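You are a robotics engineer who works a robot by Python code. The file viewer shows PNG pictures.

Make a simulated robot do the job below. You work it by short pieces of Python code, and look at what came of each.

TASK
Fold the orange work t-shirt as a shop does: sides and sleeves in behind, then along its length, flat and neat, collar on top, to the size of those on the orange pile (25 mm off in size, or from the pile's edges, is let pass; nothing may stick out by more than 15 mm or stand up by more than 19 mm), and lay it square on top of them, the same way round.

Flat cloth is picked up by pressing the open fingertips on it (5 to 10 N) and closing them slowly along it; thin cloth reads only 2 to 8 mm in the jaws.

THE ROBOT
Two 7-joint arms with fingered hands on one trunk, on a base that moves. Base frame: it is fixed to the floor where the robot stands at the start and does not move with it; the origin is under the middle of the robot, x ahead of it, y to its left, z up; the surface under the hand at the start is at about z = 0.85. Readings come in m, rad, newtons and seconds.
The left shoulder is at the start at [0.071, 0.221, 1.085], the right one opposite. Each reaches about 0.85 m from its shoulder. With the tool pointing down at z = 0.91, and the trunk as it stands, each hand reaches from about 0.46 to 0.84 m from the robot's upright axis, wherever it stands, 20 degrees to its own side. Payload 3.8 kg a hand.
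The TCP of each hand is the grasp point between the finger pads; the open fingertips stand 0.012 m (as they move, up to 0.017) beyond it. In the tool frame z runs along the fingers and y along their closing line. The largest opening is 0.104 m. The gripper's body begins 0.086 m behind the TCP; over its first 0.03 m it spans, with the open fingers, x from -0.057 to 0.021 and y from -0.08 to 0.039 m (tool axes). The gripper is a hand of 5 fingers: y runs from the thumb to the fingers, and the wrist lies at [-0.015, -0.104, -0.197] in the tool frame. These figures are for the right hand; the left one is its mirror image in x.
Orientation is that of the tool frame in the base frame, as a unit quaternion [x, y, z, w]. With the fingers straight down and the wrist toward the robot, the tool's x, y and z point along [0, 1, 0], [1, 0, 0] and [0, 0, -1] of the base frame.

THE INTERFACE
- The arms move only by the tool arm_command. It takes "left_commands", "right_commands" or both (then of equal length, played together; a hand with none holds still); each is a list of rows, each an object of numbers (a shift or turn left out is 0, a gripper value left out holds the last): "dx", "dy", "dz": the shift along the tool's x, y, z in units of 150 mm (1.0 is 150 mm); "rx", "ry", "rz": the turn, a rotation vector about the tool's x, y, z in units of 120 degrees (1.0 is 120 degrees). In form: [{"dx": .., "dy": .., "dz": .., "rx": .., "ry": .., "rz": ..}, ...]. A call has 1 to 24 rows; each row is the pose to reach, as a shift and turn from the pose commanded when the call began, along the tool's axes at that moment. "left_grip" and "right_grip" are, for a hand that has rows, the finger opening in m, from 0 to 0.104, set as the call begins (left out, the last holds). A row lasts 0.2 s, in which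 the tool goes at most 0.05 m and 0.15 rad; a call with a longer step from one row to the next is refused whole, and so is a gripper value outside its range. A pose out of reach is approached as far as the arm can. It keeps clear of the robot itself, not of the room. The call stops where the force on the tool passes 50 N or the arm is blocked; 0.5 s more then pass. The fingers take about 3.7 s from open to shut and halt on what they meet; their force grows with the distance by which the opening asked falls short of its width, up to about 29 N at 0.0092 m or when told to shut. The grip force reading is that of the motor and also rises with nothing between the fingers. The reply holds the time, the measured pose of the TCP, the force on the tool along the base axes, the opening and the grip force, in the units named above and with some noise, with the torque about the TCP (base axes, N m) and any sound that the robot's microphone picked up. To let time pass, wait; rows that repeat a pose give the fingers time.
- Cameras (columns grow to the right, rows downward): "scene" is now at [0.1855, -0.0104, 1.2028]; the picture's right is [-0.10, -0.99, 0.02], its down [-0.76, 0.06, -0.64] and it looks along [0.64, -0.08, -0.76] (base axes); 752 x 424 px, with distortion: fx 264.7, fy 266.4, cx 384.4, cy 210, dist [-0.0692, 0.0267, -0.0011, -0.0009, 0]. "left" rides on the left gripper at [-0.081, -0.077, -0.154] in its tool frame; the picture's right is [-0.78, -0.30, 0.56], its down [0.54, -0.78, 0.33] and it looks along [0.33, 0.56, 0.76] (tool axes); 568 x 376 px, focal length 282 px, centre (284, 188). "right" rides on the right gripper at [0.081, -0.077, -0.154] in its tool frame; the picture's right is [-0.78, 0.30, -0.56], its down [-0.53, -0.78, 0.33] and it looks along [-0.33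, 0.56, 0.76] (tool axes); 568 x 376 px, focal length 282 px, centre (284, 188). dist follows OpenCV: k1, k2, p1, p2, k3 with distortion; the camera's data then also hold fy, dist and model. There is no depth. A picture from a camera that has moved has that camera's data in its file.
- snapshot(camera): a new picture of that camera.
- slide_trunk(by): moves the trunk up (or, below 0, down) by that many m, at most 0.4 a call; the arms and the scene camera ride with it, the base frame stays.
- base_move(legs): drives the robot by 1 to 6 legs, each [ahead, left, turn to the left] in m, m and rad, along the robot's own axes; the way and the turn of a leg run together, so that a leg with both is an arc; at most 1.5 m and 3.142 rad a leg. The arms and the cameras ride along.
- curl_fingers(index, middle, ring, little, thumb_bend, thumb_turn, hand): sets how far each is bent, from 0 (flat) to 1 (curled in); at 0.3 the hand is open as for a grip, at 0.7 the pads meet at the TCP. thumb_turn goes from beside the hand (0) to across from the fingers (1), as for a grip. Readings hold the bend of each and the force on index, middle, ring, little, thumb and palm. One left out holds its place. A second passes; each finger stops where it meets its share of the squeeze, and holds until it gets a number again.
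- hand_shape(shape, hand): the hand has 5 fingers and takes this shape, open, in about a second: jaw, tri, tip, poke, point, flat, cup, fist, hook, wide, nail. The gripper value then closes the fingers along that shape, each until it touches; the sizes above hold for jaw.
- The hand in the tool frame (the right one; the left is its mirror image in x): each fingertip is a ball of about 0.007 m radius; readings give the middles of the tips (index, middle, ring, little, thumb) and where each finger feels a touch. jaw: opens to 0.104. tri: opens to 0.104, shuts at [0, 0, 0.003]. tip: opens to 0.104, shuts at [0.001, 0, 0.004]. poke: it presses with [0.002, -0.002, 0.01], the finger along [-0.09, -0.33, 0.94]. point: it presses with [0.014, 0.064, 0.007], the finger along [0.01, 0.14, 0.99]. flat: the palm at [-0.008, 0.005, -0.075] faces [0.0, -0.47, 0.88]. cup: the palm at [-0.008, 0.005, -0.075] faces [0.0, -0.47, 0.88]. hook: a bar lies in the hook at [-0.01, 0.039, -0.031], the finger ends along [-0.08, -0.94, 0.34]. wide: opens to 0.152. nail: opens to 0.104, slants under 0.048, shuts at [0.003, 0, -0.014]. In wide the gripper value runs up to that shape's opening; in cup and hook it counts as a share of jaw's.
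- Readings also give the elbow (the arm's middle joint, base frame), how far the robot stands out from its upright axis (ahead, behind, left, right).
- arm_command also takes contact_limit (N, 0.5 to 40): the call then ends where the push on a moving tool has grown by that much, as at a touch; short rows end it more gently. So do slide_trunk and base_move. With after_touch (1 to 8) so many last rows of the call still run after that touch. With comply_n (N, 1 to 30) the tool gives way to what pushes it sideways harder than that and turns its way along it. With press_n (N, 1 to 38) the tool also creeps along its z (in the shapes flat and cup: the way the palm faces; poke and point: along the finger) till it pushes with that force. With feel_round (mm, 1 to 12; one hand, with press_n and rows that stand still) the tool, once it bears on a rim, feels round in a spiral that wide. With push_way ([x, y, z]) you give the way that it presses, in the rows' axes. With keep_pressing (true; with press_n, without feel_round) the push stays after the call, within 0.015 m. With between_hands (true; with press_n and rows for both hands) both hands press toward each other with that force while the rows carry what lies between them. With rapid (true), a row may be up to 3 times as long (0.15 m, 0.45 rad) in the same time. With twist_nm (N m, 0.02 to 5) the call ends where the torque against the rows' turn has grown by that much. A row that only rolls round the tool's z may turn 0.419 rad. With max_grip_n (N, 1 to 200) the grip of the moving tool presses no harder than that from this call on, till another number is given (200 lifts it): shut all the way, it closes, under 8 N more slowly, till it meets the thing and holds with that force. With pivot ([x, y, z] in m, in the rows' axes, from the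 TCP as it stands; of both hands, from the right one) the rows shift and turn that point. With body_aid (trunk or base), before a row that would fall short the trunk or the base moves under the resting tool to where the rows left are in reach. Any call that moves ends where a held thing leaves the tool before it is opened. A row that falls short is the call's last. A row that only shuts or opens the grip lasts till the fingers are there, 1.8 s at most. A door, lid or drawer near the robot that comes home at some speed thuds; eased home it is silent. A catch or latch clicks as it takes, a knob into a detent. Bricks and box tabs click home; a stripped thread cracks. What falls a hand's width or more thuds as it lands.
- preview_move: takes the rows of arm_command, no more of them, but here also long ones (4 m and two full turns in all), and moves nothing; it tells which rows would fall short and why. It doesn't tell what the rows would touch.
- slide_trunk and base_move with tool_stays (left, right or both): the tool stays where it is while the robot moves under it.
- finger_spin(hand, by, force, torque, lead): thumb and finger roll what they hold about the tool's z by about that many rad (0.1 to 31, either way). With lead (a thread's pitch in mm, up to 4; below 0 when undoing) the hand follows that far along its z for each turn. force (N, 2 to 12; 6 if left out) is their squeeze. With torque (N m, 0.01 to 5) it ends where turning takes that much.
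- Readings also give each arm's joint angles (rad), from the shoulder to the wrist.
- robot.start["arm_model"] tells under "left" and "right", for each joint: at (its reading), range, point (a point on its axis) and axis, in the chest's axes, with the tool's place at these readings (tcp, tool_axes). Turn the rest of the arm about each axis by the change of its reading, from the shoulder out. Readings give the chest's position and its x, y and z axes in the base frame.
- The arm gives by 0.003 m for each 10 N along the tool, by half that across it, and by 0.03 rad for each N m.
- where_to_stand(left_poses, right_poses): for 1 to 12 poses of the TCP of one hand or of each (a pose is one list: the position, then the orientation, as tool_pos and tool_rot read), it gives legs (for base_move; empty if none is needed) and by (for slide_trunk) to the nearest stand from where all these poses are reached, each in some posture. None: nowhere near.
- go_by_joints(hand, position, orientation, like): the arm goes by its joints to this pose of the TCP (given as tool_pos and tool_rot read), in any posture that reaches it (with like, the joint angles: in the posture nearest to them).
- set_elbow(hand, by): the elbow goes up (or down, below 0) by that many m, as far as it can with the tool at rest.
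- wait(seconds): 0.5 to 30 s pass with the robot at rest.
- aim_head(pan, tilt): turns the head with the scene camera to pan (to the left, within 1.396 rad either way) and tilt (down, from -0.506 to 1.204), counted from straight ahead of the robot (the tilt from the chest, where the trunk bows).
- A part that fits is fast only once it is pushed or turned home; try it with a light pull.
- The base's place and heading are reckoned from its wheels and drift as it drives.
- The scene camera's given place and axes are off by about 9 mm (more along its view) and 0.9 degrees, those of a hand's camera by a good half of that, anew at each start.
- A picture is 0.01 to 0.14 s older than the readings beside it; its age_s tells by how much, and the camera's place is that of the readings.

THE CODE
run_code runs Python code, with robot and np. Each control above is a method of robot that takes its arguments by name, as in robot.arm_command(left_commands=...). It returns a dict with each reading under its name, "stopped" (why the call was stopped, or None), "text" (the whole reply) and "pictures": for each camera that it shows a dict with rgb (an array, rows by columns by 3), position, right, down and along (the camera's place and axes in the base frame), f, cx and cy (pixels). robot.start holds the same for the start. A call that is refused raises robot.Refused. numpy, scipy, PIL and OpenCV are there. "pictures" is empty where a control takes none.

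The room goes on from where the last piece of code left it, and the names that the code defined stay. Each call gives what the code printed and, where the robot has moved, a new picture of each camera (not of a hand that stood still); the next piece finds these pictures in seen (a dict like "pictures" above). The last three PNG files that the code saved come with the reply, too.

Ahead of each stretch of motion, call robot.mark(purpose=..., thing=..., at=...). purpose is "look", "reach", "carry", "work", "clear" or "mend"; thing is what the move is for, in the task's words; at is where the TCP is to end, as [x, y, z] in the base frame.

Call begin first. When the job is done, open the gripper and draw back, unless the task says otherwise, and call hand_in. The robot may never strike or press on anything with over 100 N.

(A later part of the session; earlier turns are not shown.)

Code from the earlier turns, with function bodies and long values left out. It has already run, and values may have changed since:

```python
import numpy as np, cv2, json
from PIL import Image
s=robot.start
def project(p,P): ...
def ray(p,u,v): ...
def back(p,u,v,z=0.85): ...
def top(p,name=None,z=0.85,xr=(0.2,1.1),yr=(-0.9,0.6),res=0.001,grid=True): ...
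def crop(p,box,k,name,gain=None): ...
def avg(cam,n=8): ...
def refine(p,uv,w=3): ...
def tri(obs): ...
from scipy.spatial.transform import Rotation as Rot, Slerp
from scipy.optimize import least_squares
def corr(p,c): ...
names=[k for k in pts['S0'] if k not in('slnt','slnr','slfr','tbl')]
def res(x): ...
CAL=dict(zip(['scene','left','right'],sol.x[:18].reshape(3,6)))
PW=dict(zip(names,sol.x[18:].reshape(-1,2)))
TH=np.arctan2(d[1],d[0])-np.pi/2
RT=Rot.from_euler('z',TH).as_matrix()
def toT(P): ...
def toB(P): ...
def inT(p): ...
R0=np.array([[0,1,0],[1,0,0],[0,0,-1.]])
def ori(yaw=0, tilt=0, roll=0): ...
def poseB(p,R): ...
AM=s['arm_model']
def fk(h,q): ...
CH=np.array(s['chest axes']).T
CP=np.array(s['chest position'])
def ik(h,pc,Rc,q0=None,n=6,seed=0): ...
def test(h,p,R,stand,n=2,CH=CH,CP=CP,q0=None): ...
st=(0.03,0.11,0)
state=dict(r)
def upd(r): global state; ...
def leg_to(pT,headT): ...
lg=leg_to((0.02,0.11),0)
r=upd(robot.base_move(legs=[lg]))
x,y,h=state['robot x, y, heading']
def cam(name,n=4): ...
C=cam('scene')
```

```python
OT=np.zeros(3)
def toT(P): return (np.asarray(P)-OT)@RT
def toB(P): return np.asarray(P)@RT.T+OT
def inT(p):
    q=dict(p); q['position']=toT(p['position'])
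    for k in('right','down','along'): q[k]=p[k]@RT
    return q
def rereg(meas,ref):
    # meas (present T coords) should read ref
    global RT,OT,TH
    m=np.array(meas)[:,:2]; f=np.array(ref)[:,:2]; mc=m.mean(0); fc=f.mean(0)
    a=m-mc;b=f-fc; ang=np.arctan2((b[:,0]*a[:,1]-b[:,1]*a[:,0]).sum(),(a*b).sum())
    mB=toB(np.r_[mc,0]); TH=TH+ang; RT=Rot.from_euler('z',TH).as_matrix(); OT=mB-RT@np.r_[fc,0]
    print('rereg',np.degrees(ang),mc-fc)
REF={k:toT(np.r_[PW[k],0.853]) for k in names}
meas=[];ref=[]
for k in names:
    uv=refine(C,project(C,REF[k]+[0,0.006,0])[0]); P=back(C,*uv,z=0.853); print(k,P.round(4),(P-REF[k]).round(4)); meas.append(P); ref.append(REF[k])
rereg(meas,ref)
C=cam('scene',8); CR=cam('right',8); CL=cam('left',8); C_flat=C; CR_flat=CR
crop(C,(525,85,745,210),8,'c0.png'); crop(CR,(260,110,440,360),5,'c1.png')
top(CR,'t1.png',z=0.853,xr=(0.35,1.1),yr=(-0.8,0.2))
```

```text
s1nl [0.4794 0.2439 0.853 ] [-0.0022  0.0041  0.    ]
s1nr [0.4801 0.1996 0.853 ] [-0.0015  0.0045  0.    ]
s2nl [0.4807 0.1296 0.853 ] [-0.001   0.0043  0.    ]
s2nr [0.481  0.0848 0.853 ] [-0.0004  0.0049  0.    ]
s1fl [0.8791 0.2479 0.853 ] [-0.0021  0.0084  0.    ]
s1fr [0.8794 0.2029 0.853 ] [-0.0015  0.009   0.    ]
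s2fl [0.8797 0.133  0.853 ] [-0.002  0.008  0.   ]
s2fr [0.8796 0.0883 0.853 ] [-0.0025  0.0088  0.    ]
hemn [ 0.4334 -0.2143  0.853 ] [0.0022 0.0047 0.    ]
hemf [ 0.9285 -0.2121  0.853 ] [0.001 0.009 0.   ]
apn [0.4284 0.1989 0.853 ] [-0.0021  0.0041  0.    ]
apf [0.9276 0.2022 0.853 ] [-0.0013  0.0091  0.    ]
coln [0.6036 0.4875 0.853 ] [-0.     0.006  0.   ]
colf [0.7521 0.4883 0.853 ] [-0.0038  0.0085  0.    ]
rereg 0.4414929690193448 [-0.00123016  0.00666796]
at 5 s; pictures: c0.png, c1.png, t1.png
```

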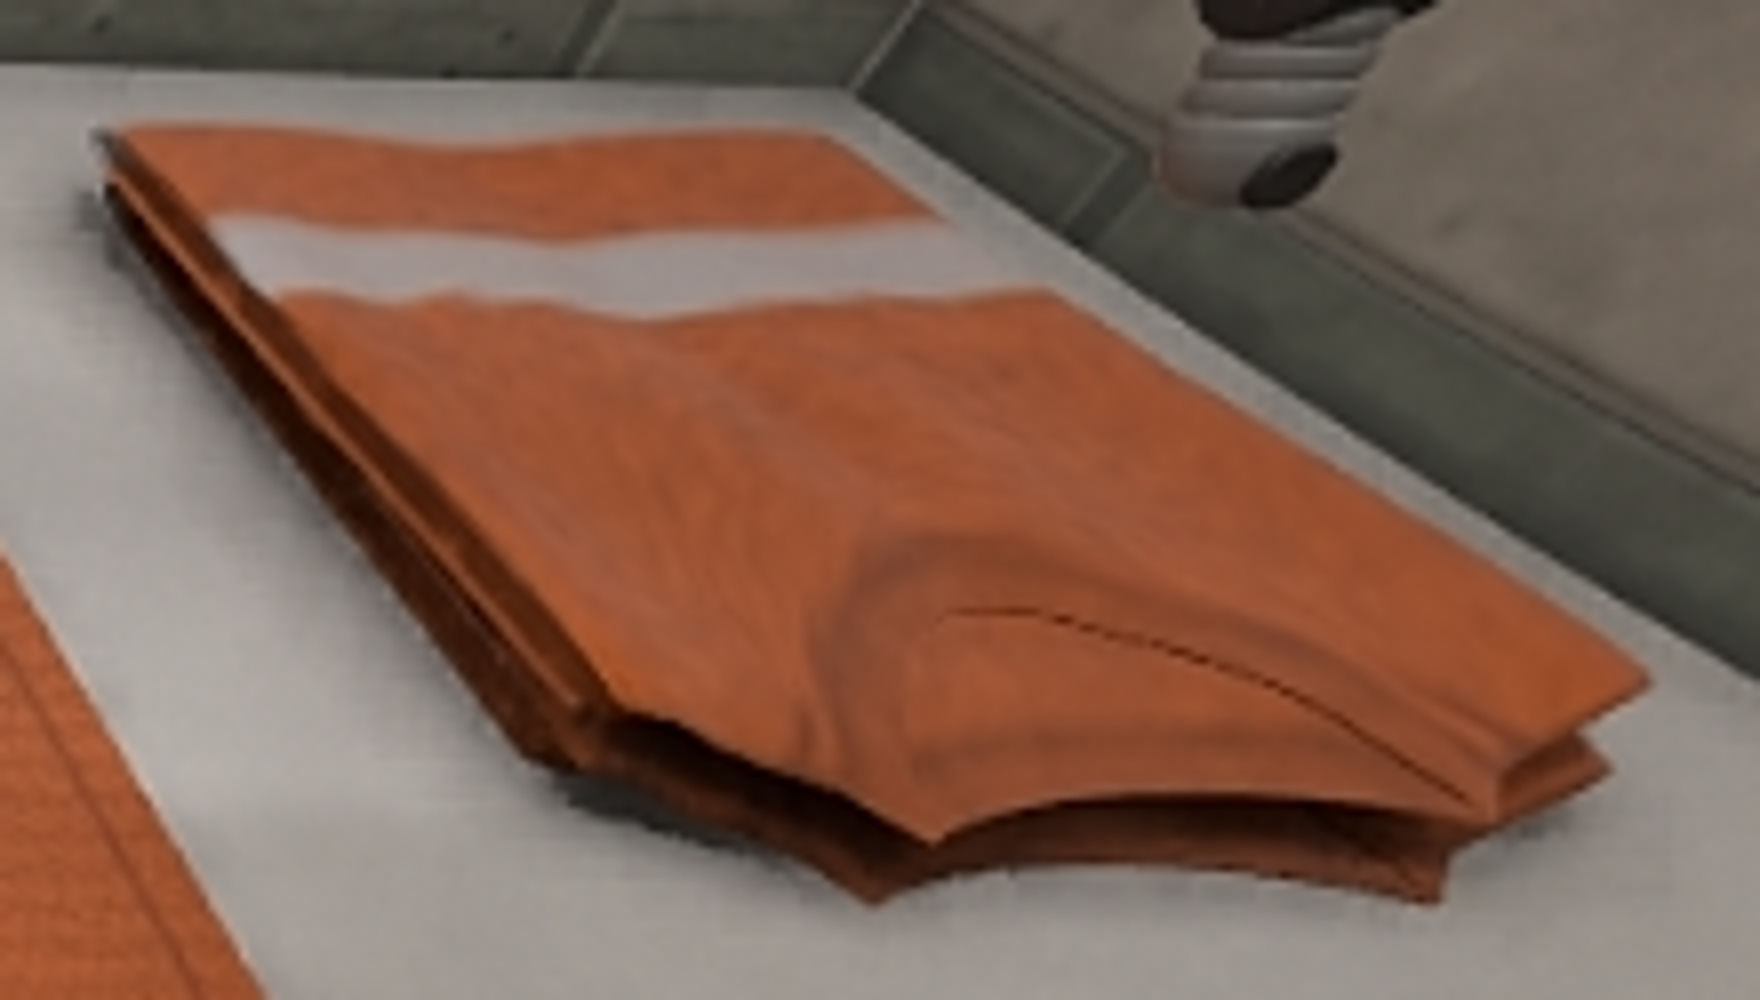

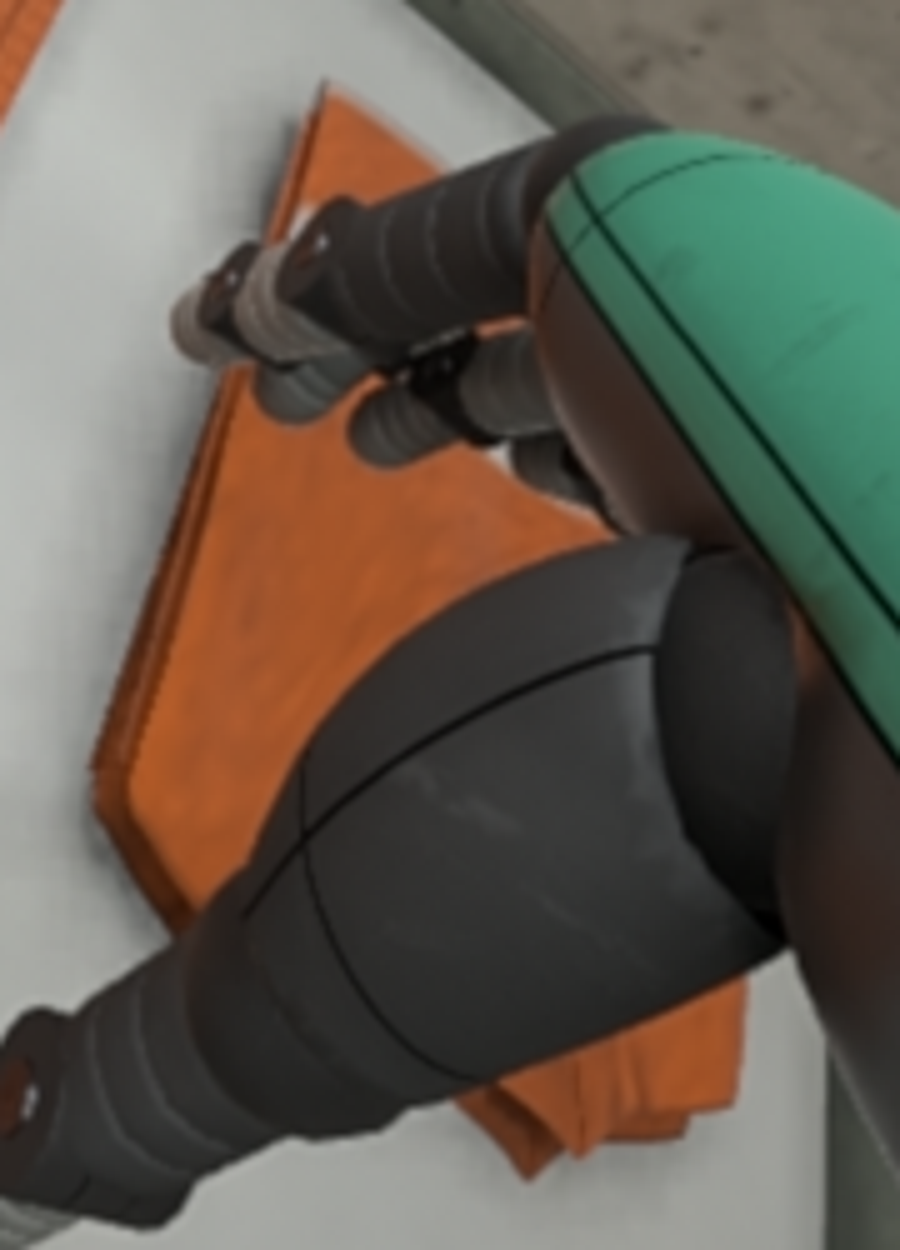

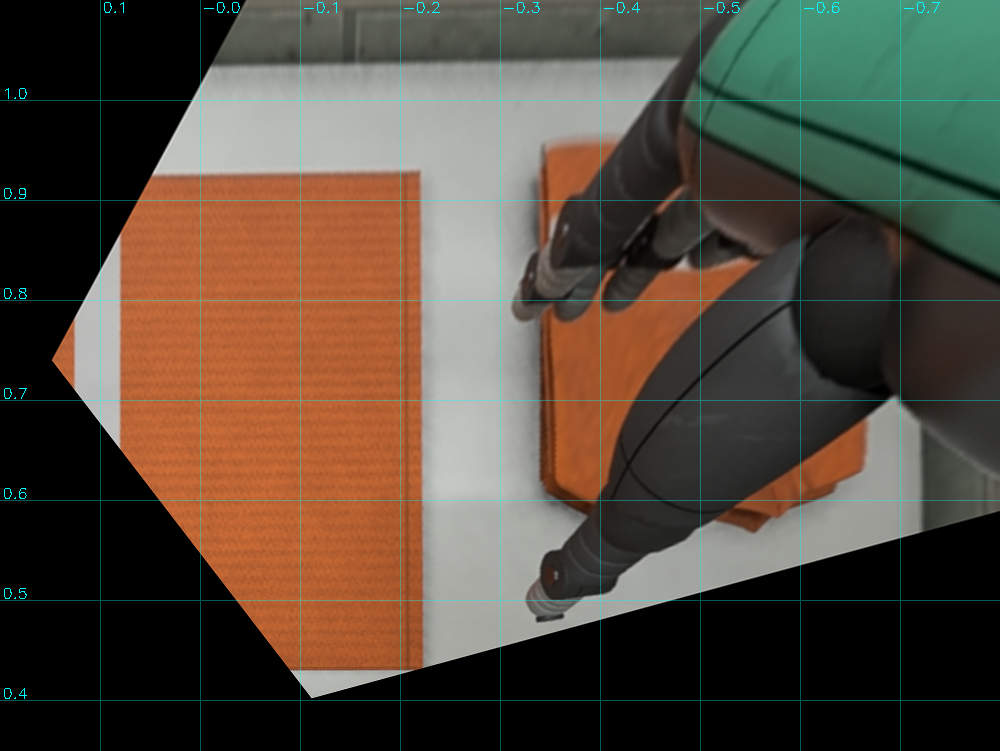

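```python
def uc(X,Y,o,k): return ((X+.5)/k-.5+o[0],(Y+.5)/k-.5+o[1])
for nm,a,b in[('top far left',(105,135),(325,85)),('top near left',(622,708),(130,805)),('top near right',(1655,680),(735,1105)),('top collar r',(1495,825),(580,1158)),('bot collar r',(1440,905),(527,1180)),('bot near right',(1615,770),(683,1137)),('bot near left',(527,760),(92,770))]:
    o=[(C,uc(*a,(525,85),8)),(CR,uc(*b,(260,110),5))]; P=tri(o); print(nm,P.round(3),[np.round(project(p,P)[0]-uv,1) for p,uv in o])
for z in(0.87,0.88,0.89):
    print(z,[back(C,*uc(*a,(525,85),8),z=z)[:2].round(3) for a in[(105,135),(825,135),(1655,680),(1495,825),(932,845),(622,708)]])
def cur(h):
    return toT(state[h+'_tool_pos']), Rot.from_matrix(RT.T)*Rot.from_quat(state[h+'_tool_rot'])
CMD={h:cur(h) for h in('left','right')}
def rows_for(h,path,ref=None):
    p0,R0_=ref or CMD[h]; out=[]
    for p,R in path:
        d=R0_.inv().apply(np.array(p)-p0)/0.15; rv=(R0_.inv()*R).as_rotvec()/np.radians(120)
        out.append(dict(zip(['dx','dy','dz','rx','ry','rz'],map(float,np.r_[d,rv]))))
    return out
def line(a,b,n,ease=True):
    sl=Slerp([0,1],Rot.concatenate([a[1],b[1]])); out=[]
    for i in range(1,n+1):
        t=i/n
        if ease: t=0.5*t+0.5*(3*t*t-2*t**3)
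        out.append((np.array(a[0])*(1-t)+np.array(b[0])*t,sl(t)))
    return out
def prev(L=None,R=None):
    kw={}
    if L: kw['left_commands']=rows_for('left',L)
    if R: kw['right_commands']=rows_for('right',R)
    return robot.preview_move(**kw)['text']
seq=[(0.5425,.89,0),(0.5425,.86,0),(0.68,1.0,18),(0.835,1.13,35),(0.68,1.0,33),(0.505,.875,30),(0.6,.95,10),(0.76,.86,0),(0.48,1.13,0),(0.75,.87,0)]
print(prev([([a,0.415,z],ori(0,t)) for a,z,t in seq],[([a,-0.195,z],ori(0,t)) for a,z,t in seq]))
```

```text
top far left [ 0.918 -0.33   0.88 ] [array([-0.2, -0.2]), array([0. , 0.4])]
top near left [ 0.607 -0.341  0.879] [array([1.2, 0.4]), array([-0.6, -1.4])]
top near right [ 0.619 -0.621  0.881] [array([ 2.5, -0.1]), array([-1.2, -1.3])]
top collar r [ 0.58  -0.561  0.866] [array([1.8, 0. ]), array([-0.9, -1.1])]
bot collar r [ 0.57  -0.557  0.848] [array([1.7, 0.1]), array([-0.9, -1.1])]
bot near right [ 0.606 -0.618  0.862] [array([ 2.2, -0. ]), array([-1. , -1.2])]
bot near left [ 0.622 -0.342  0.848] [array([0.8, 0.3]), array([-0.4, -0.9])]
0.87 [array([ 0.938, -0.342]), array([ 0.955, -0.631]), array([ 0.633, -0.641]), array([ 0.576, -0.55 ]), array([ 0.568, -0.403]), array([ 0.619, -0.352])]
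0.88 [array([ 0.916, -0.329]), array([ 0.933, -0.609]), array([ 0.62 , -0.618]), array([ 0.565, -0.531]), array([ 0.558, -0.387]), array([ 0.607, -0.338])]
0.89 [array([ 0.895, -0.316]), array([ 0.911, -0.587]), array([ 0.608, -0.596]), array([ 0.555, -0.511]), array([ 0.547, -0.372]), array([ 0.595, -0.324])]
every row is in reach
left fingertips at the last pose, as now bent (base frame): [[0.9, 0.095, 0.868], [0.907, 0.111, 0.867], [0.914, 0.127, 0.871], [0.917, 0.142, 0.89], [0.793, 0.143, 0.869]]
right fingertips at the last pose, as now bent (base frame): [[0.688, -0.463, 0.867], [0.683, -0.479, 0.866], [0.677, -0.495, 0.87], [0.669, -0.509, 0.889], [0.576, -0.427, 0.868]]
at 5 s; pictures: scene
```

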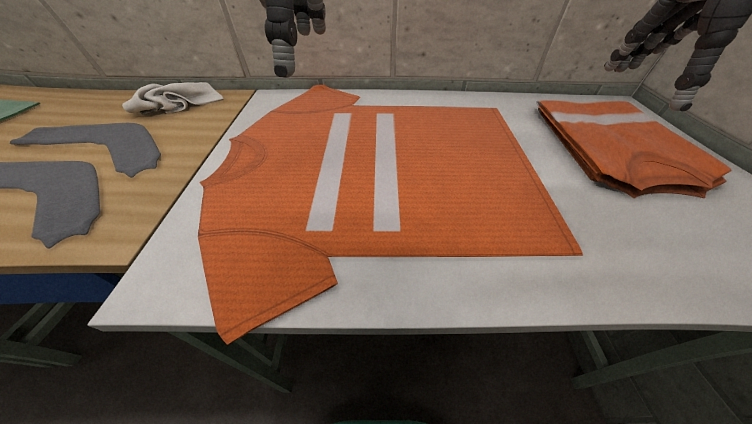

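```python
def show(r=None):
    r=r or state
    print('t',r.get('time'),'stopped',r.get('stopped'))
    for h in('left','right'):
        p,R=cur(h); e=(R*Rot.from_matrix(R0).inv()).as_euler('ZYX',degrees=True)
        print(h,p.round(4),'ypr',(e*[1,-1,1]).round(1),'F',(np.array(r[h+'_ft_force'])@RT).round(1),'w',r[h+'_gripper_width'],'gf',r[h+'_gripper_force'],'ff',r[h+'_finger forces'],'elb',toT(r[h+'_elbow']).round(2),'q',np.round(r[h+'_joint angles'],2))
def move(L=None,R=None,lg=None,rg=None,resync=False,**kw):
    if L: kw['left_commands']=rows_for('left',L)
    if R: kw['right_commands']=rows_for('right',R)
    if lg is not None: kw['left_grip']=lg
    if rg is not None: kw['right_grip']=rg
    r=upd(robot.arm_command(**kw))
    for h,P in(('left',L),('right',R)):
        if P:
            CMD[h]=(np.array(P[-1][0],float),P[-1][1])
            if resync or r['stopped'] or np.linalg.norm(cur(h)[0]-CMD[h][0])>0.004: CMD[h]=cur(h)
    return r
def mark(purpose,thing,p): robot.mark(purpose=purpose,thing=thing,at=list(map(float,toB(p))))
SH='orange work t-shirt'
CMD={h:cur(h) for h in('left','right')}
mark('reach',SH,[0.54,-0.195,0.865])
r=move(line(CMD['left'],([0.54,0.41,0.882],ori()),10),line(CMD['right'],([0.54,-0.195,0.882],ori()),10),0.05,0.05)
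show(); print(r['left_fingertips'],r['right_fingertips'])
```

```text
t 7.3 stopped None
left [0.5388 0.4094 0.882 ] ypr [-0.2  0.2  0.3] F [0.1 0.  0.4] w 0.0489 gf 0.1 ff [0.0, 0.1, 0.0, 0.0, 0.0, 0.0] elb [0.17 0.62 1.09] q [ 1.89  1.42 -1.69  2.14  1.1  -1.08  0.84]
right [ 0.5398 -0.1952  0.8823] ypr [ 0.2 -0.   0. ] F [-0.1 -0.1  0.4] w 0.0495 gf 0.1 ff [0.0, 0.1, 0.0, 0.0, 0.1, 0.1] elb [ 0.17 -0.38  1.18] q [-0.22  1.95  0.29  2.12  1.25 -0.78  0.94]
[[-0.0062, 0.0316, 0.0045], [0.0105, 0.0312, 0.004], [0.0276, 0.0327, -0.0004], [0.0422, 0.0352, -0.012], [-0.0003, -0.0331, 0.0029]] [[0.006, 0.0321, 0.0041], [-0.0104, 0.0317, 0.0038], [-0.026, 0.0328, 0.0004], [-0.042, 0.0351, -0.0115], [0.0001, -0.0338, 0.0036]]
at 7 s; pictures: scene, right, left
```

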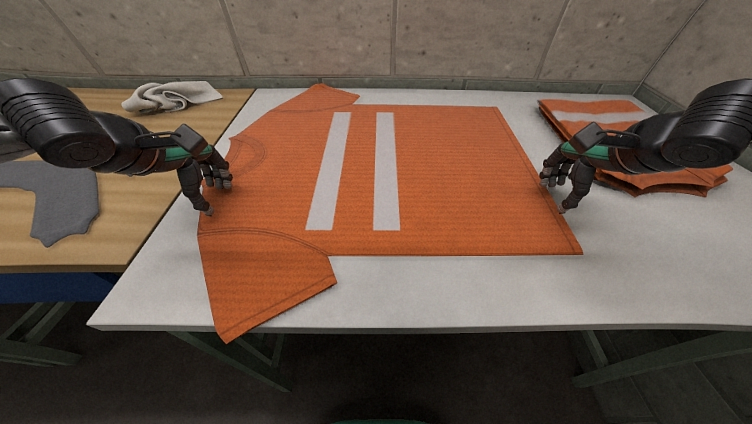

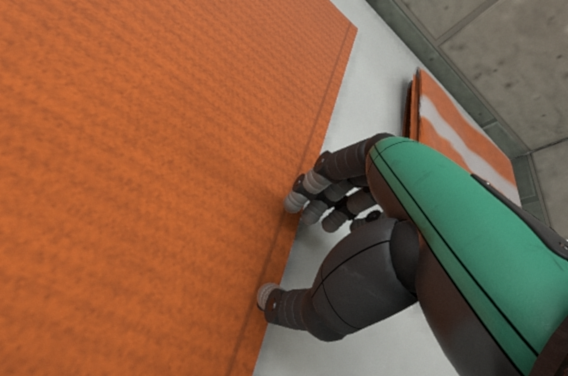

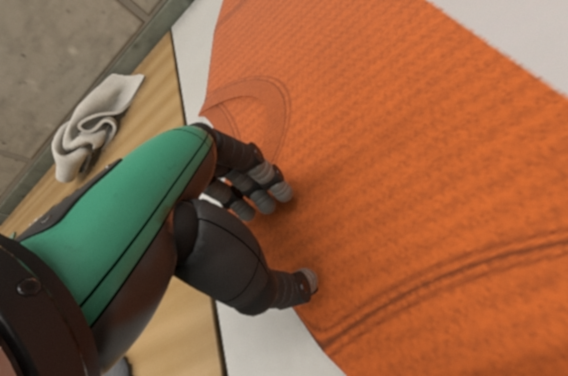

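```python
def tips(h):
    p,R=cur(h); return p+R.apply(np.array(state[h+'_fingertips']))
def topm(p,name,xr,yr,res,z=0.853,marks=()):
    im=top(p,None,z=z,xr=xr,yr=yr,res=res)
    for m in marks: cv2.circle(im,(int((yr[1]-m[1])/res),int((xr[1]-m[0])/res)),int(0.007/res),(0,255,0),1)
    if name: Image.fromarray(im).save(name)
    return im
CR=cam('right');CL=cam('left')
a=topm(CL,None,(0.4,0.8),(0.25,0.55),0.0005,marks=tips('left')); b=topm(CR,None,(0.4,0.8),(-0.35,-0.05),0.0005,marks=tips('right'))
Image.fromarray(np.hstack([a,b])).save('t0.png')
```

```text
at 7 s; pictures: t0.png
```

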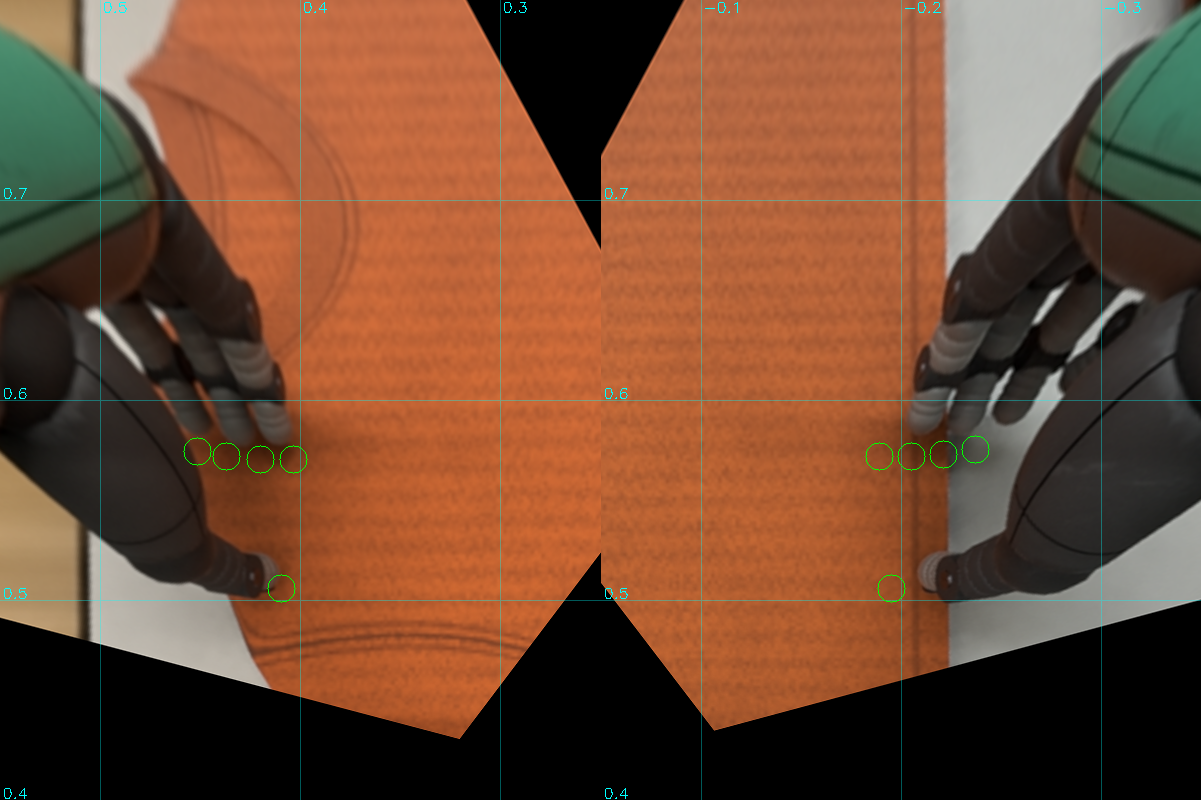

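```python
def still(h,n,dz=0): return [(CMD[h][0]+[0,0,dz],CMD[h][1])]*n
mark('work',SH,[0.54,-0.195,0.864])
r=move(still('left',7,-0.008),still('right',7,-0.008),press_n=7,resync=True); show()
r=move(still('left',12),still('right',12),0.0,0.0,press_n=7,resync=True); show(); print(r['text'])
```

```text
t 9.2 stopped None
left [0.5392 0.4096 0.8682] ypr [-0.2  0.5  0.2] F [0.5 0.6 6.5] w 0.0507 gf 0.0 ff [0.0, 0.0, 0.0, 0.1, 0.0, 0.0] elb [0.17 0.62 1.09] q [ 1.86  1.42 -1.7   2.13  1.06 -1.04  0.86]
right [ 0.5393 -0.1953  0.8613] ypr [ 0.2  0.1 -0.1] F [-0.8 -0.7  6.6] w 0.0501 gf 0.0 ff [0.0, 0.0, 0.0, 0.0, 0.0, 0.0] elb [ 0.17 -0.38  1.17] q [-0.28  1.96  0.29  2.12  1.18 -0.74  1.  ]
t 14.1 stopped None
left [0.5385 0.4088 0.8692] ypr [-0.2  0.3  0.1] F [-1.8 -0.   7.6] w 0.0 gf 28.6 ff [0.0, 0.1, 0.0, 0.0, 0.1, 0.1] elb [0.17 0.62 1.09] q [ 1.86  1.41 -1.7   2.13  1.07 -1.05  0.86]
right [ 0.5395 -0.1951  0.8617] ypr [0.2 0.3 0.1] F [-0.  -0.5  6. ] w 0.0 gf 29.6 ff [0.0, 0.0, 0.1, 0.0, 0.1, 0.1] elb [ 0.17 -0.38  1.17] q [-0.28  1.96  0.29  2.12  1.17 -0.74  1.  ]
time: 14.1
left_tool_pos: [0.6493, 0.1915, 0.8692]
left_tool_rot: [0.824, 0.566, 0.002, 0.002]
left_ft_force: [-1.7, 0.6, 7.6]
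left_mean force: [-1.36, -0.04, 7.16]
left_ft_torque: [0.03, 0.0, 0.01]
left_gripper_width: 0.0
left_gripper_force: 28.6
left_shape: jaw
left_bend: [0.69, 0.7, 0.72, 0.72, 0.69, 1.0]
left_finger forces: [0.0, 0.1, 0.0, 0.0, 0.1, 0.1]
left_fingertips: [[-0.0059, 0.0049, 0.0047], [0.0107, 0.0048, 0.0041], [0.0278, 0.0002, -0.0002], [0.0432, 0.0021, -0.0123], [-0.0006, -0.0114, 0.0045]]
left_joint angles: [1.857, 1.414, -1.698, 2.131, 1.072, -1.047, 0.857]
left_elbow: [0.378, 0.5179, 1.0852]
right_tool_pos: [0.4352, -0.3731, 0.8617]
right_tool_rot: [0.822, 0.569, 0.002, 0.002]
right_ft_force: [-0.2, -0.5, 6.0]
right_mean force: [-0.22, 0.02, 6.68]
right_ft_torque: [0.05, 0.04, 0.02]
right_gripper_width: 0.0
right_gripper_force: 29.6
right_shape: jaw
right_bend: [0.69, 0.71, 0.72, 0.72, 0.69, 1.0]
right_finger forces: [0.0, 0.0, 0.1, 0.0, 0.1, 0.1]
right_fingertips: [[0.0061, 0.0047, 0.0039], [-0.01, 0.0037, 0.0038], [-0.0268, -0.0003, 0.0011], [-0.0428, 0.0023, -0.0129], [0.0007, -0.0085, 0.003]]
right_joint angles: [-0.281, 1.96, 0.288, 2.115, 1.173, -0.742, 1.0]
right_elbow: [0.0301, -0.412, 1.1739]
left joints allow a turn about the tool's z of: [3.491, -2.269]
right joints allow a turn about the tool's z of: [2.443, -3.491]
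trunk travel left (down, up): [-0.169, 0.287]
robot x, y, heading: [0.058, 0.0991, -0.363]
stands out: [0.56, 0.36, 0.57, 0.57]
chest position: [0.0904, 0.087, 1.0916]
chest axes: [[0.9126, -0.3478, -0.2148], [0.3562, 0.9344, 0.0001], [0.2007, -0.0766, 0.9767]]
head pan, tilt: [-0.002, 0.62]
at 14 s; pictures: scene, right, left
```

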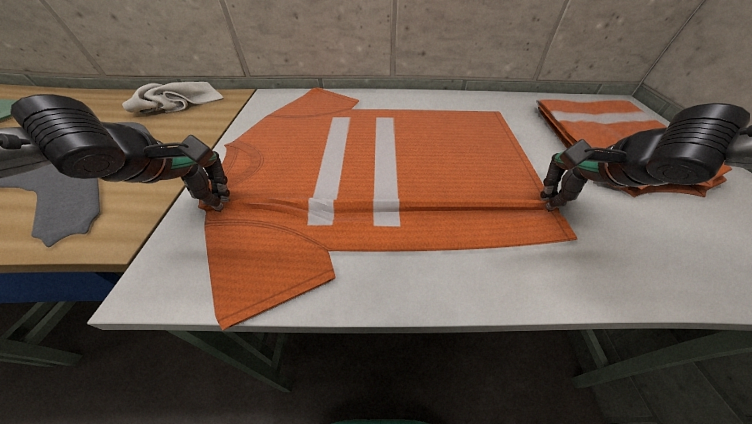

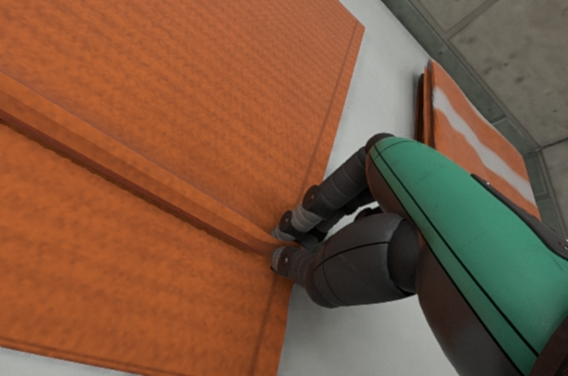

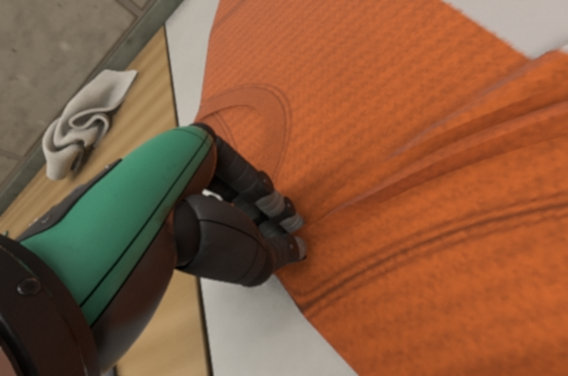

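```python
C=cam('scene');CR=cam('right');CL=cam('left')
crop(C,(170,80,600,340),4,'c0.png'); crop(CL,(200,120,480,340),5,'c1.png'); crop(CR,(180,160,400,340),6,'c2.png')
```

```text
at 14 s; pictures: c0.png, c1.png, c2.png
```

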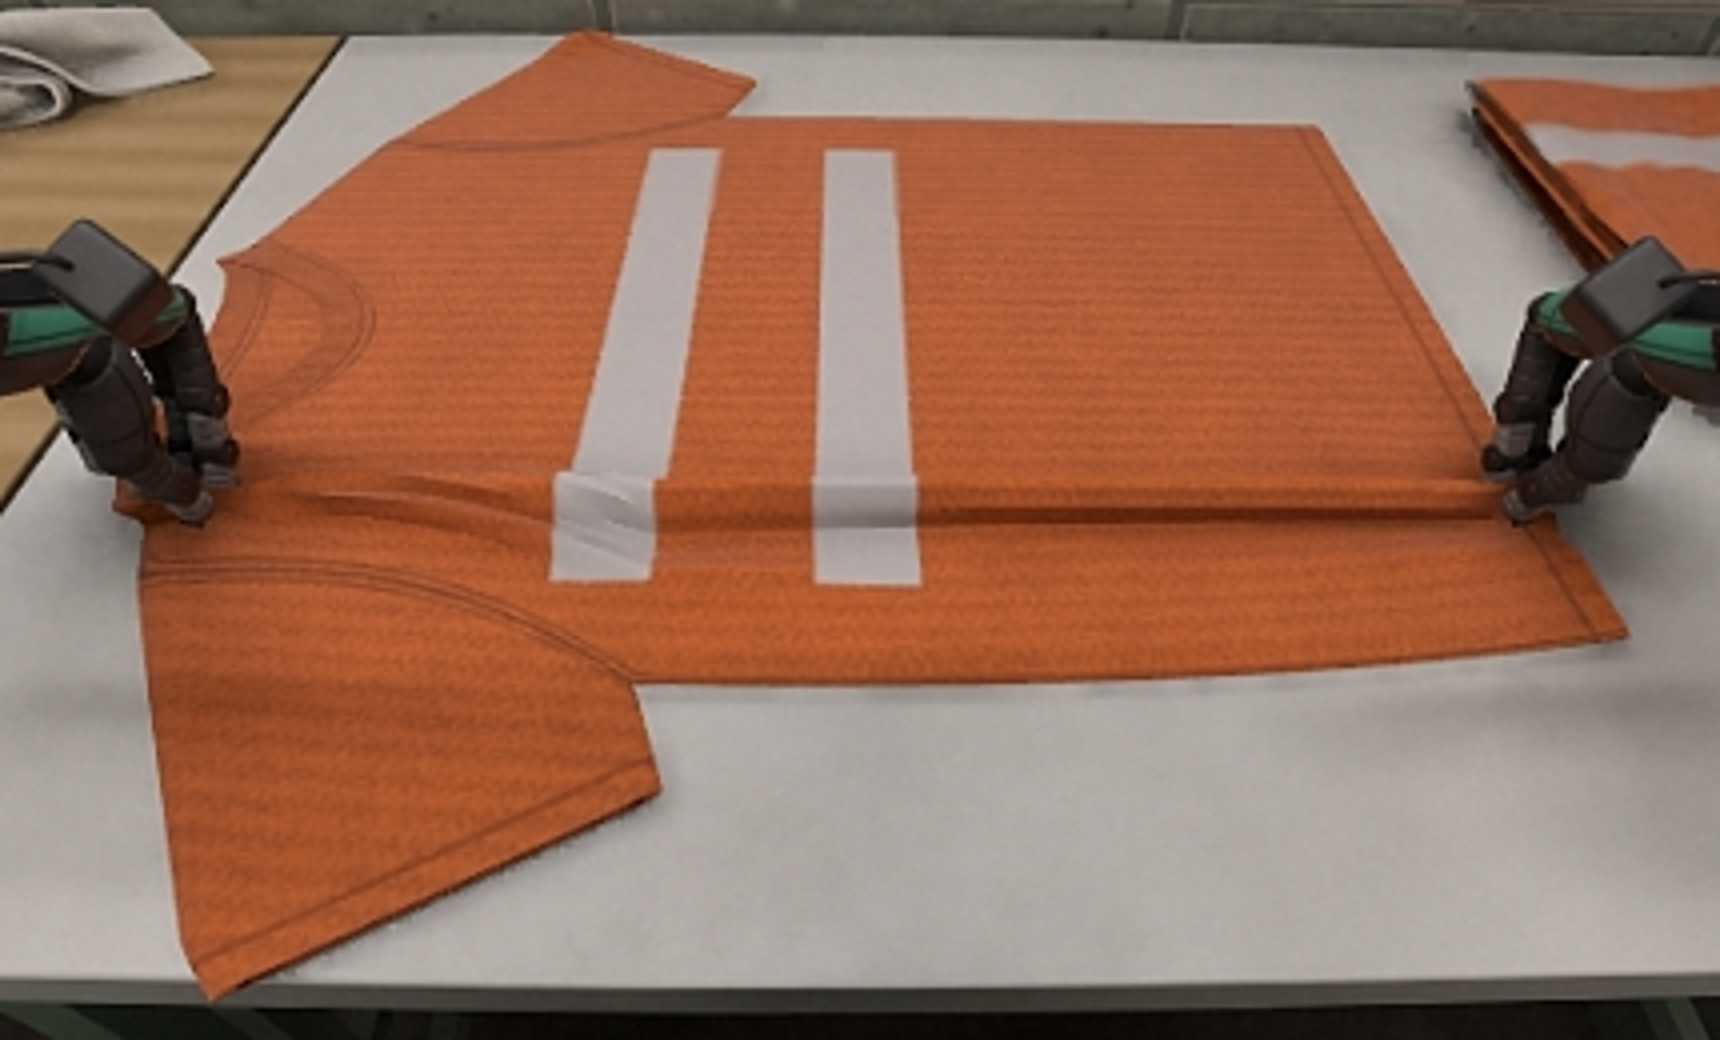

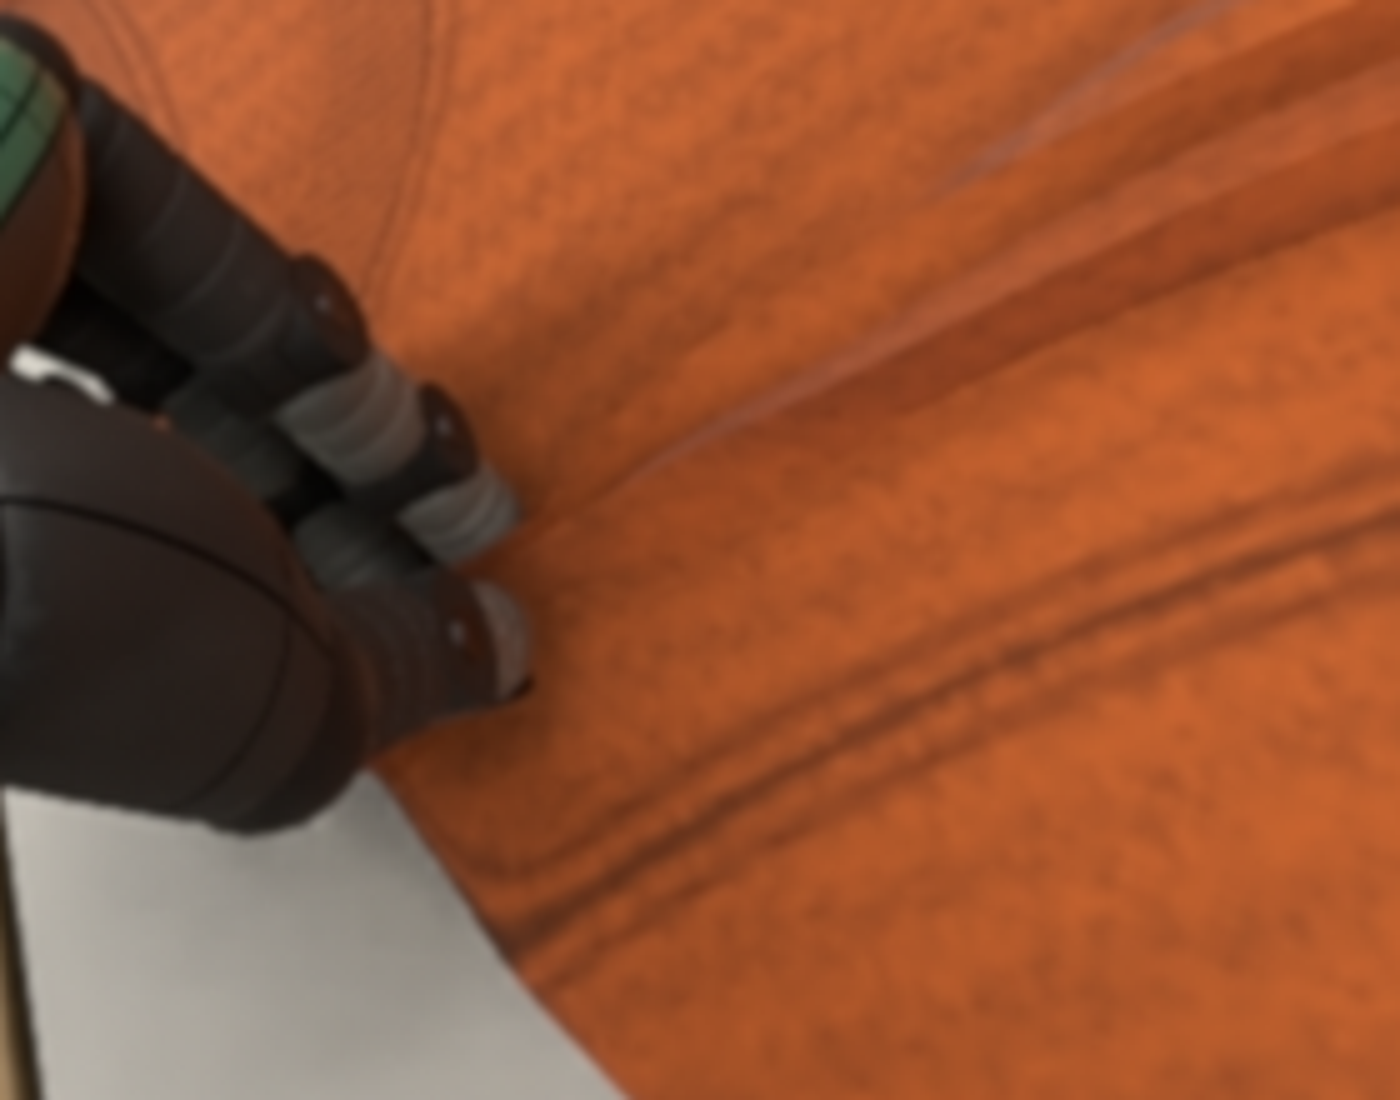

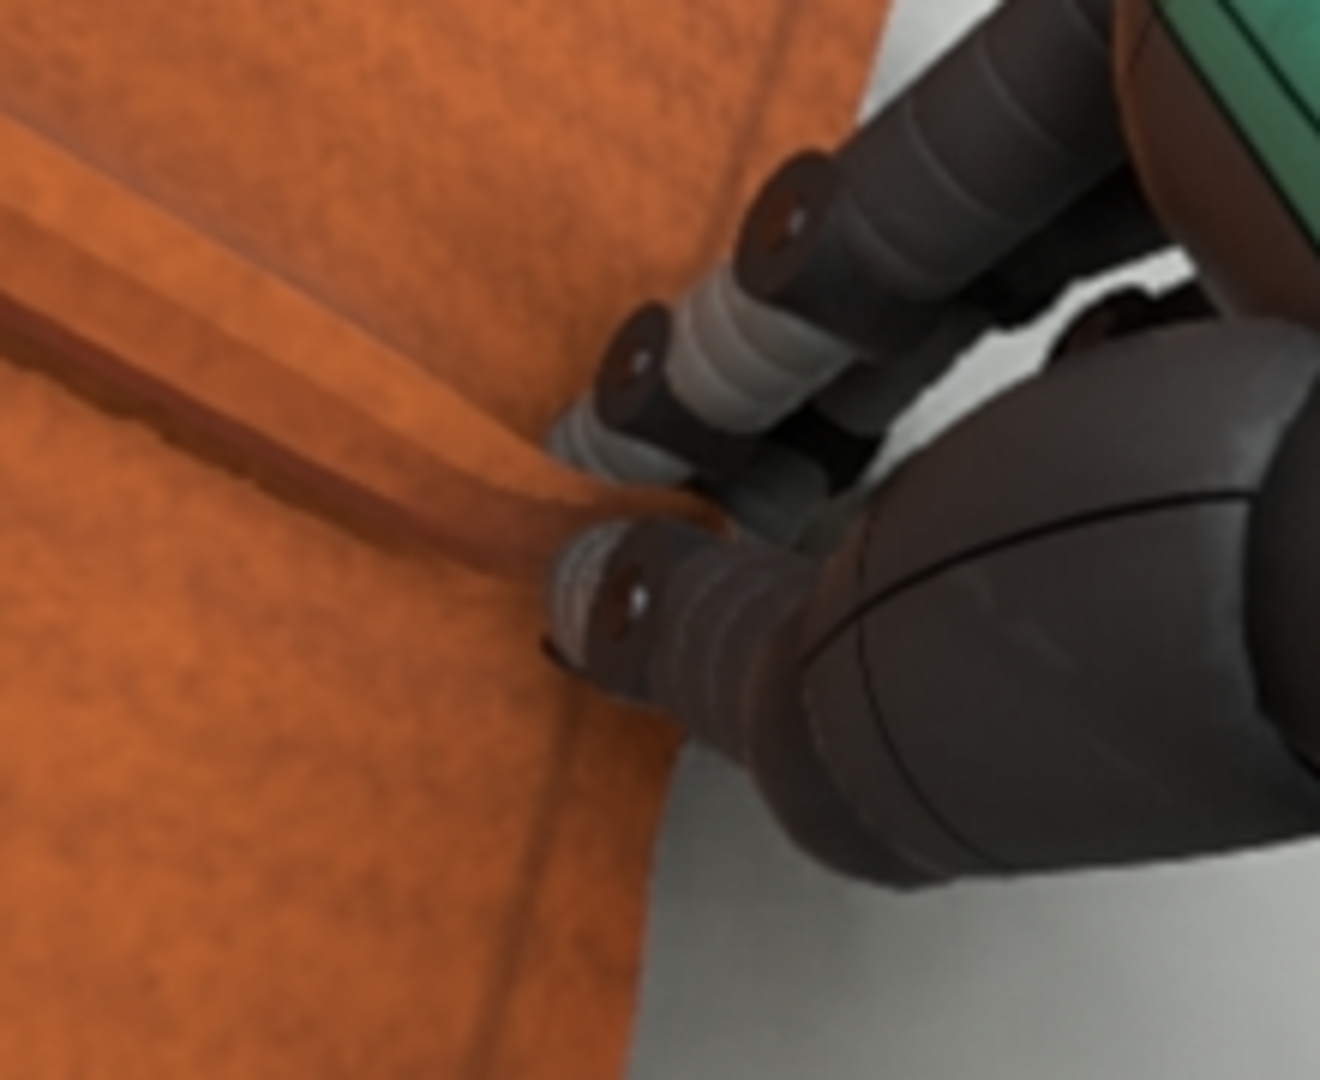

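```python
Z0={'left':0.870,'right':0.863}
LL={'left':0.411,'right':-0.197}
def pose(h,a,hh,t,dl=0): return (np.array([a,LL[h]+dl,Z0[h]+hh]),ori(0,t))
def both(keys,**kw):
    return move([pose('left',*k) for k in keys],[pose('right',*k) for k in keys],**kw)
mark('work',SH,[0.59,-0.197,0.953])
r=both([(0.54,0.008,0),(0.544,0.022,1),(0.555,0.042,3),(0.572,0.066,6),(0.59,0.09,9)]); show()
C=cam('scene');crop(C,(150,60,620,340),4,'c0.png')
```

```text
t 15.6 stopped None
left [0.5916 0.4116 0.9563] ypr [ 0.2  8.7 -0.1] F [-0.2 -0.5 -0.5] w 0.0 gf 28.9 ff [0.0, 0.0, 0.0, 0.0, 0.0, 0.0] elb [0.19 0.61 1.1 ] q [ 1.93  1.34 -1.57  2.02  1.12 -1.08  0.8 ]
right [ 0.5907 -0.1977  0.9485] ypr [-0.2  8.6  0.1] F [-0.3  0.8 -0.3] w 0.0 gf 29.2 ff [0.0, 0.0, 0.0, 0.1, 0.0, 0.0] elb [ 0.17 -0.37  1.2 ] q [-0.21  2.02  0.39  2.02  1.28 -0.74  0.94]
at 17 s; pictures: scene, right, left, c0.png
```

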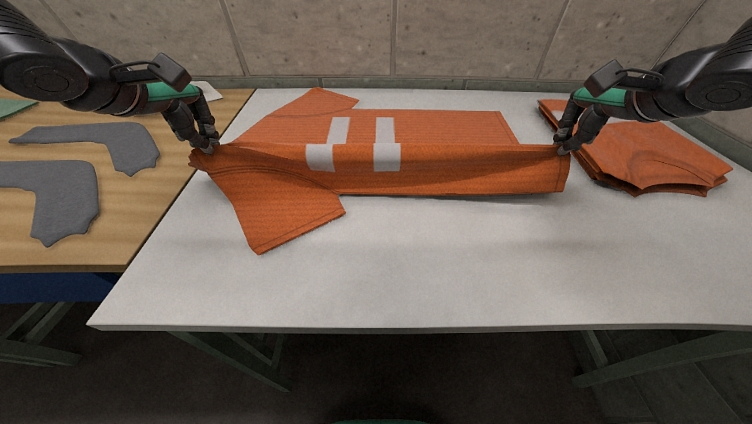

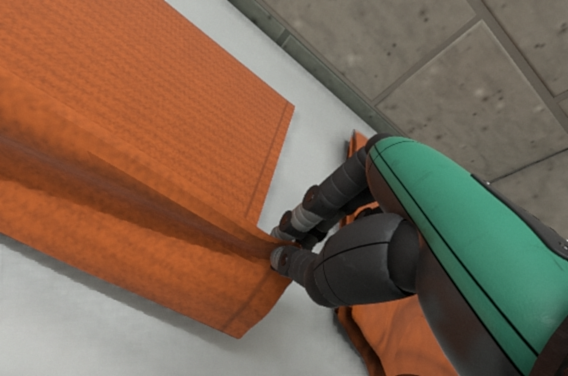

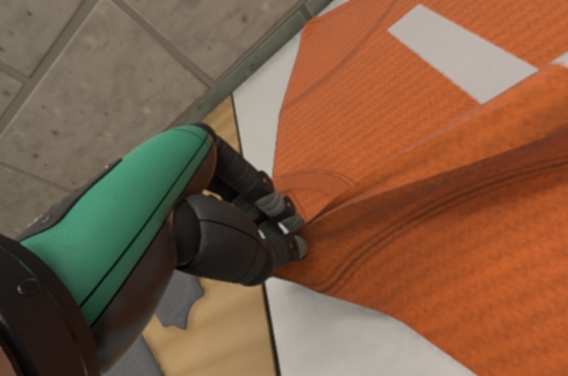

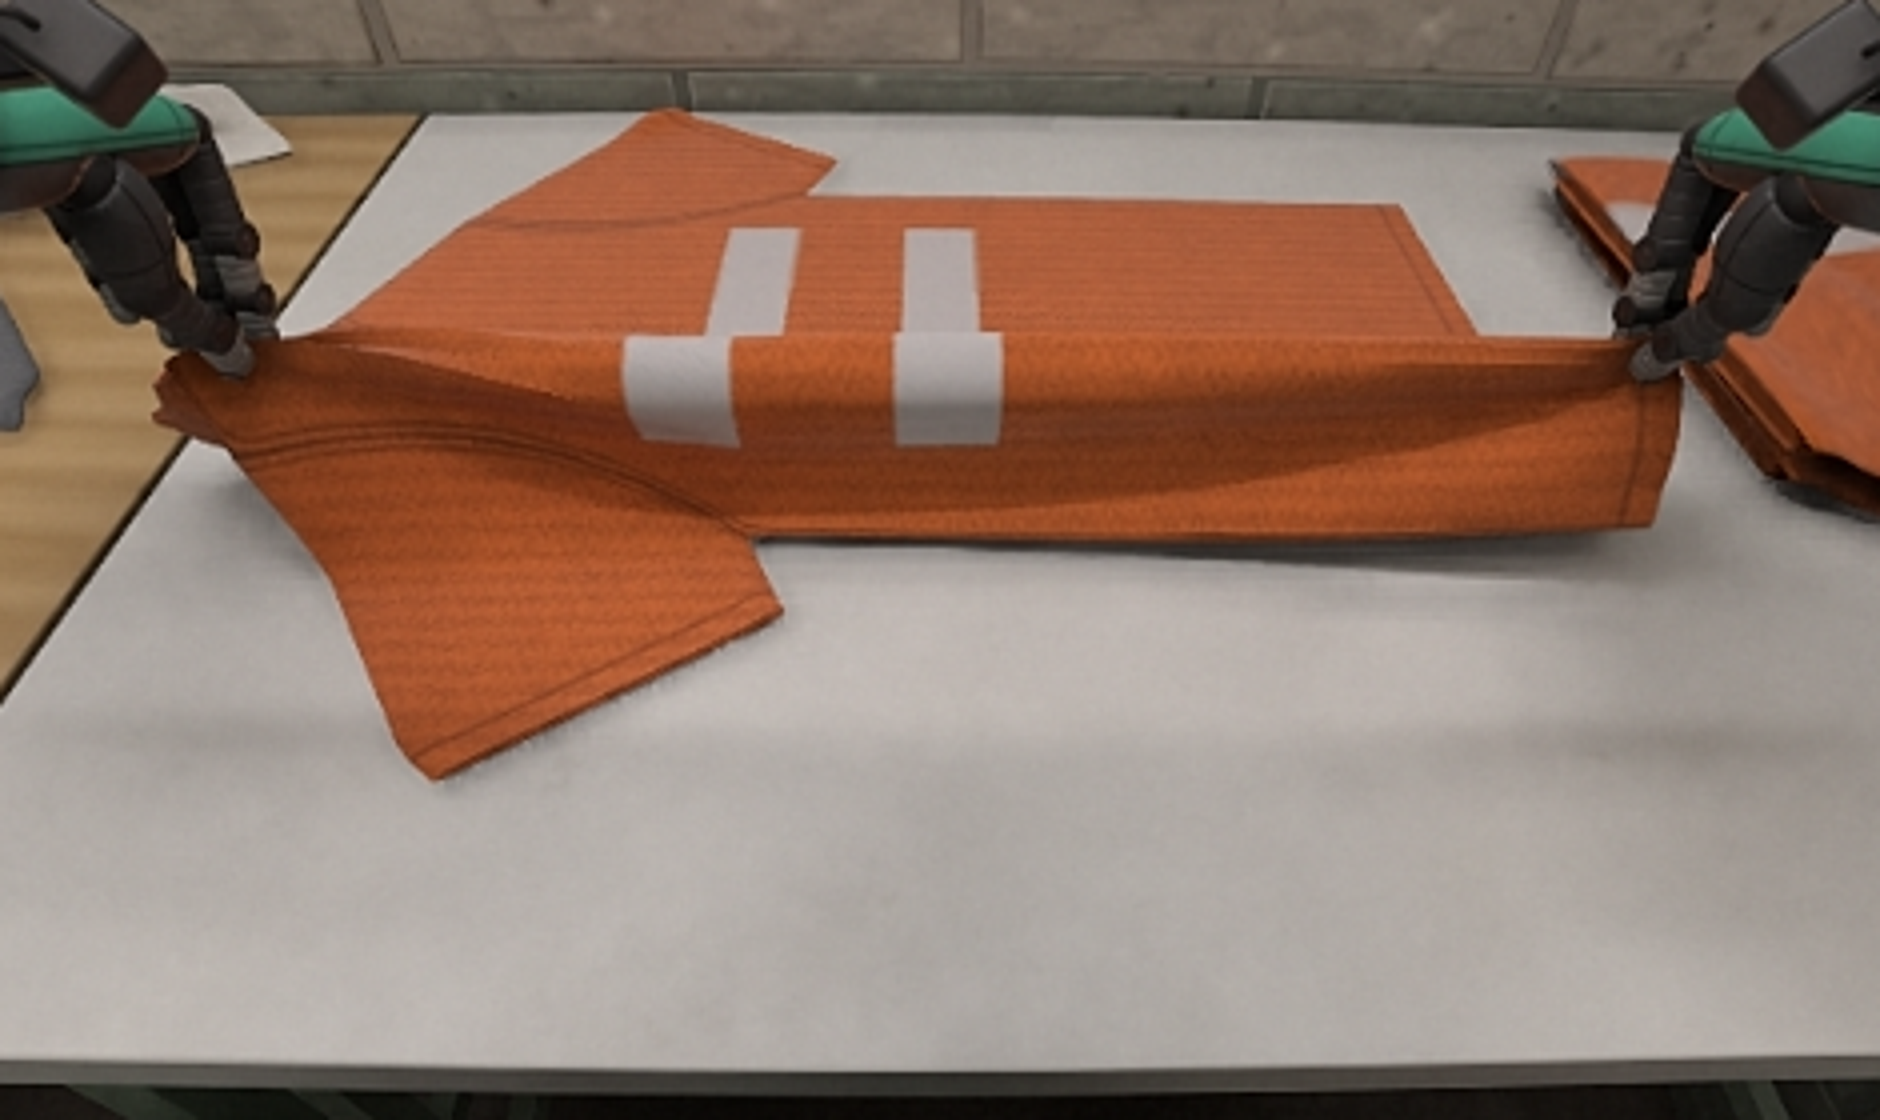

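```python
def keyline(k0,k1,n,ease=True):
    out=[]
    for i in range(1,n+1):
        t=i/n
        if ease: t=0.5*t+0.5*(3*t*t-2*t**3)
        out.append(tuple(np.array(k0)*(1-t)+np.array(k1)*t))
    return out
mark('work',SH,[0.79,-0.197,1.108])
r=both(keyline((0.59,0.09,9),(0.79,0.245,28),12)); show()
C=cam('scene');crop(C,(150,0,620,280),4,'c0.png')
```

```text
t 19.6 stopped None
left [0.7891 0.4111 1.1143] ypr [ 0.1 28.  -0.1] F [-0.  -0.5 -0.7] w 0.0 gf 29.1 ff [0.0, 0.1, 0.1, 0.0, 0.0, 0.0] elb [0.31 0.53 1.14] q [ 2.03  0.82 -1.49  1.22  1.12 -0.84  0.55]
right [ 0.789  -0.1957  1.1088] ypr [ 0.2 28.1 -0.3] F [-0.9  0.6 -0.1] w 0.0 gf 29.1 ff [0.0, 0.1, 0.0, 0.0, 0.0, 0.0] elb [ 0.28 -0.28  1.23] q [-0.62  2.44  0.79  1.23  1.57 -0.5   0.65]
at 21 s; pictures: scene, right, left, c0.png
```

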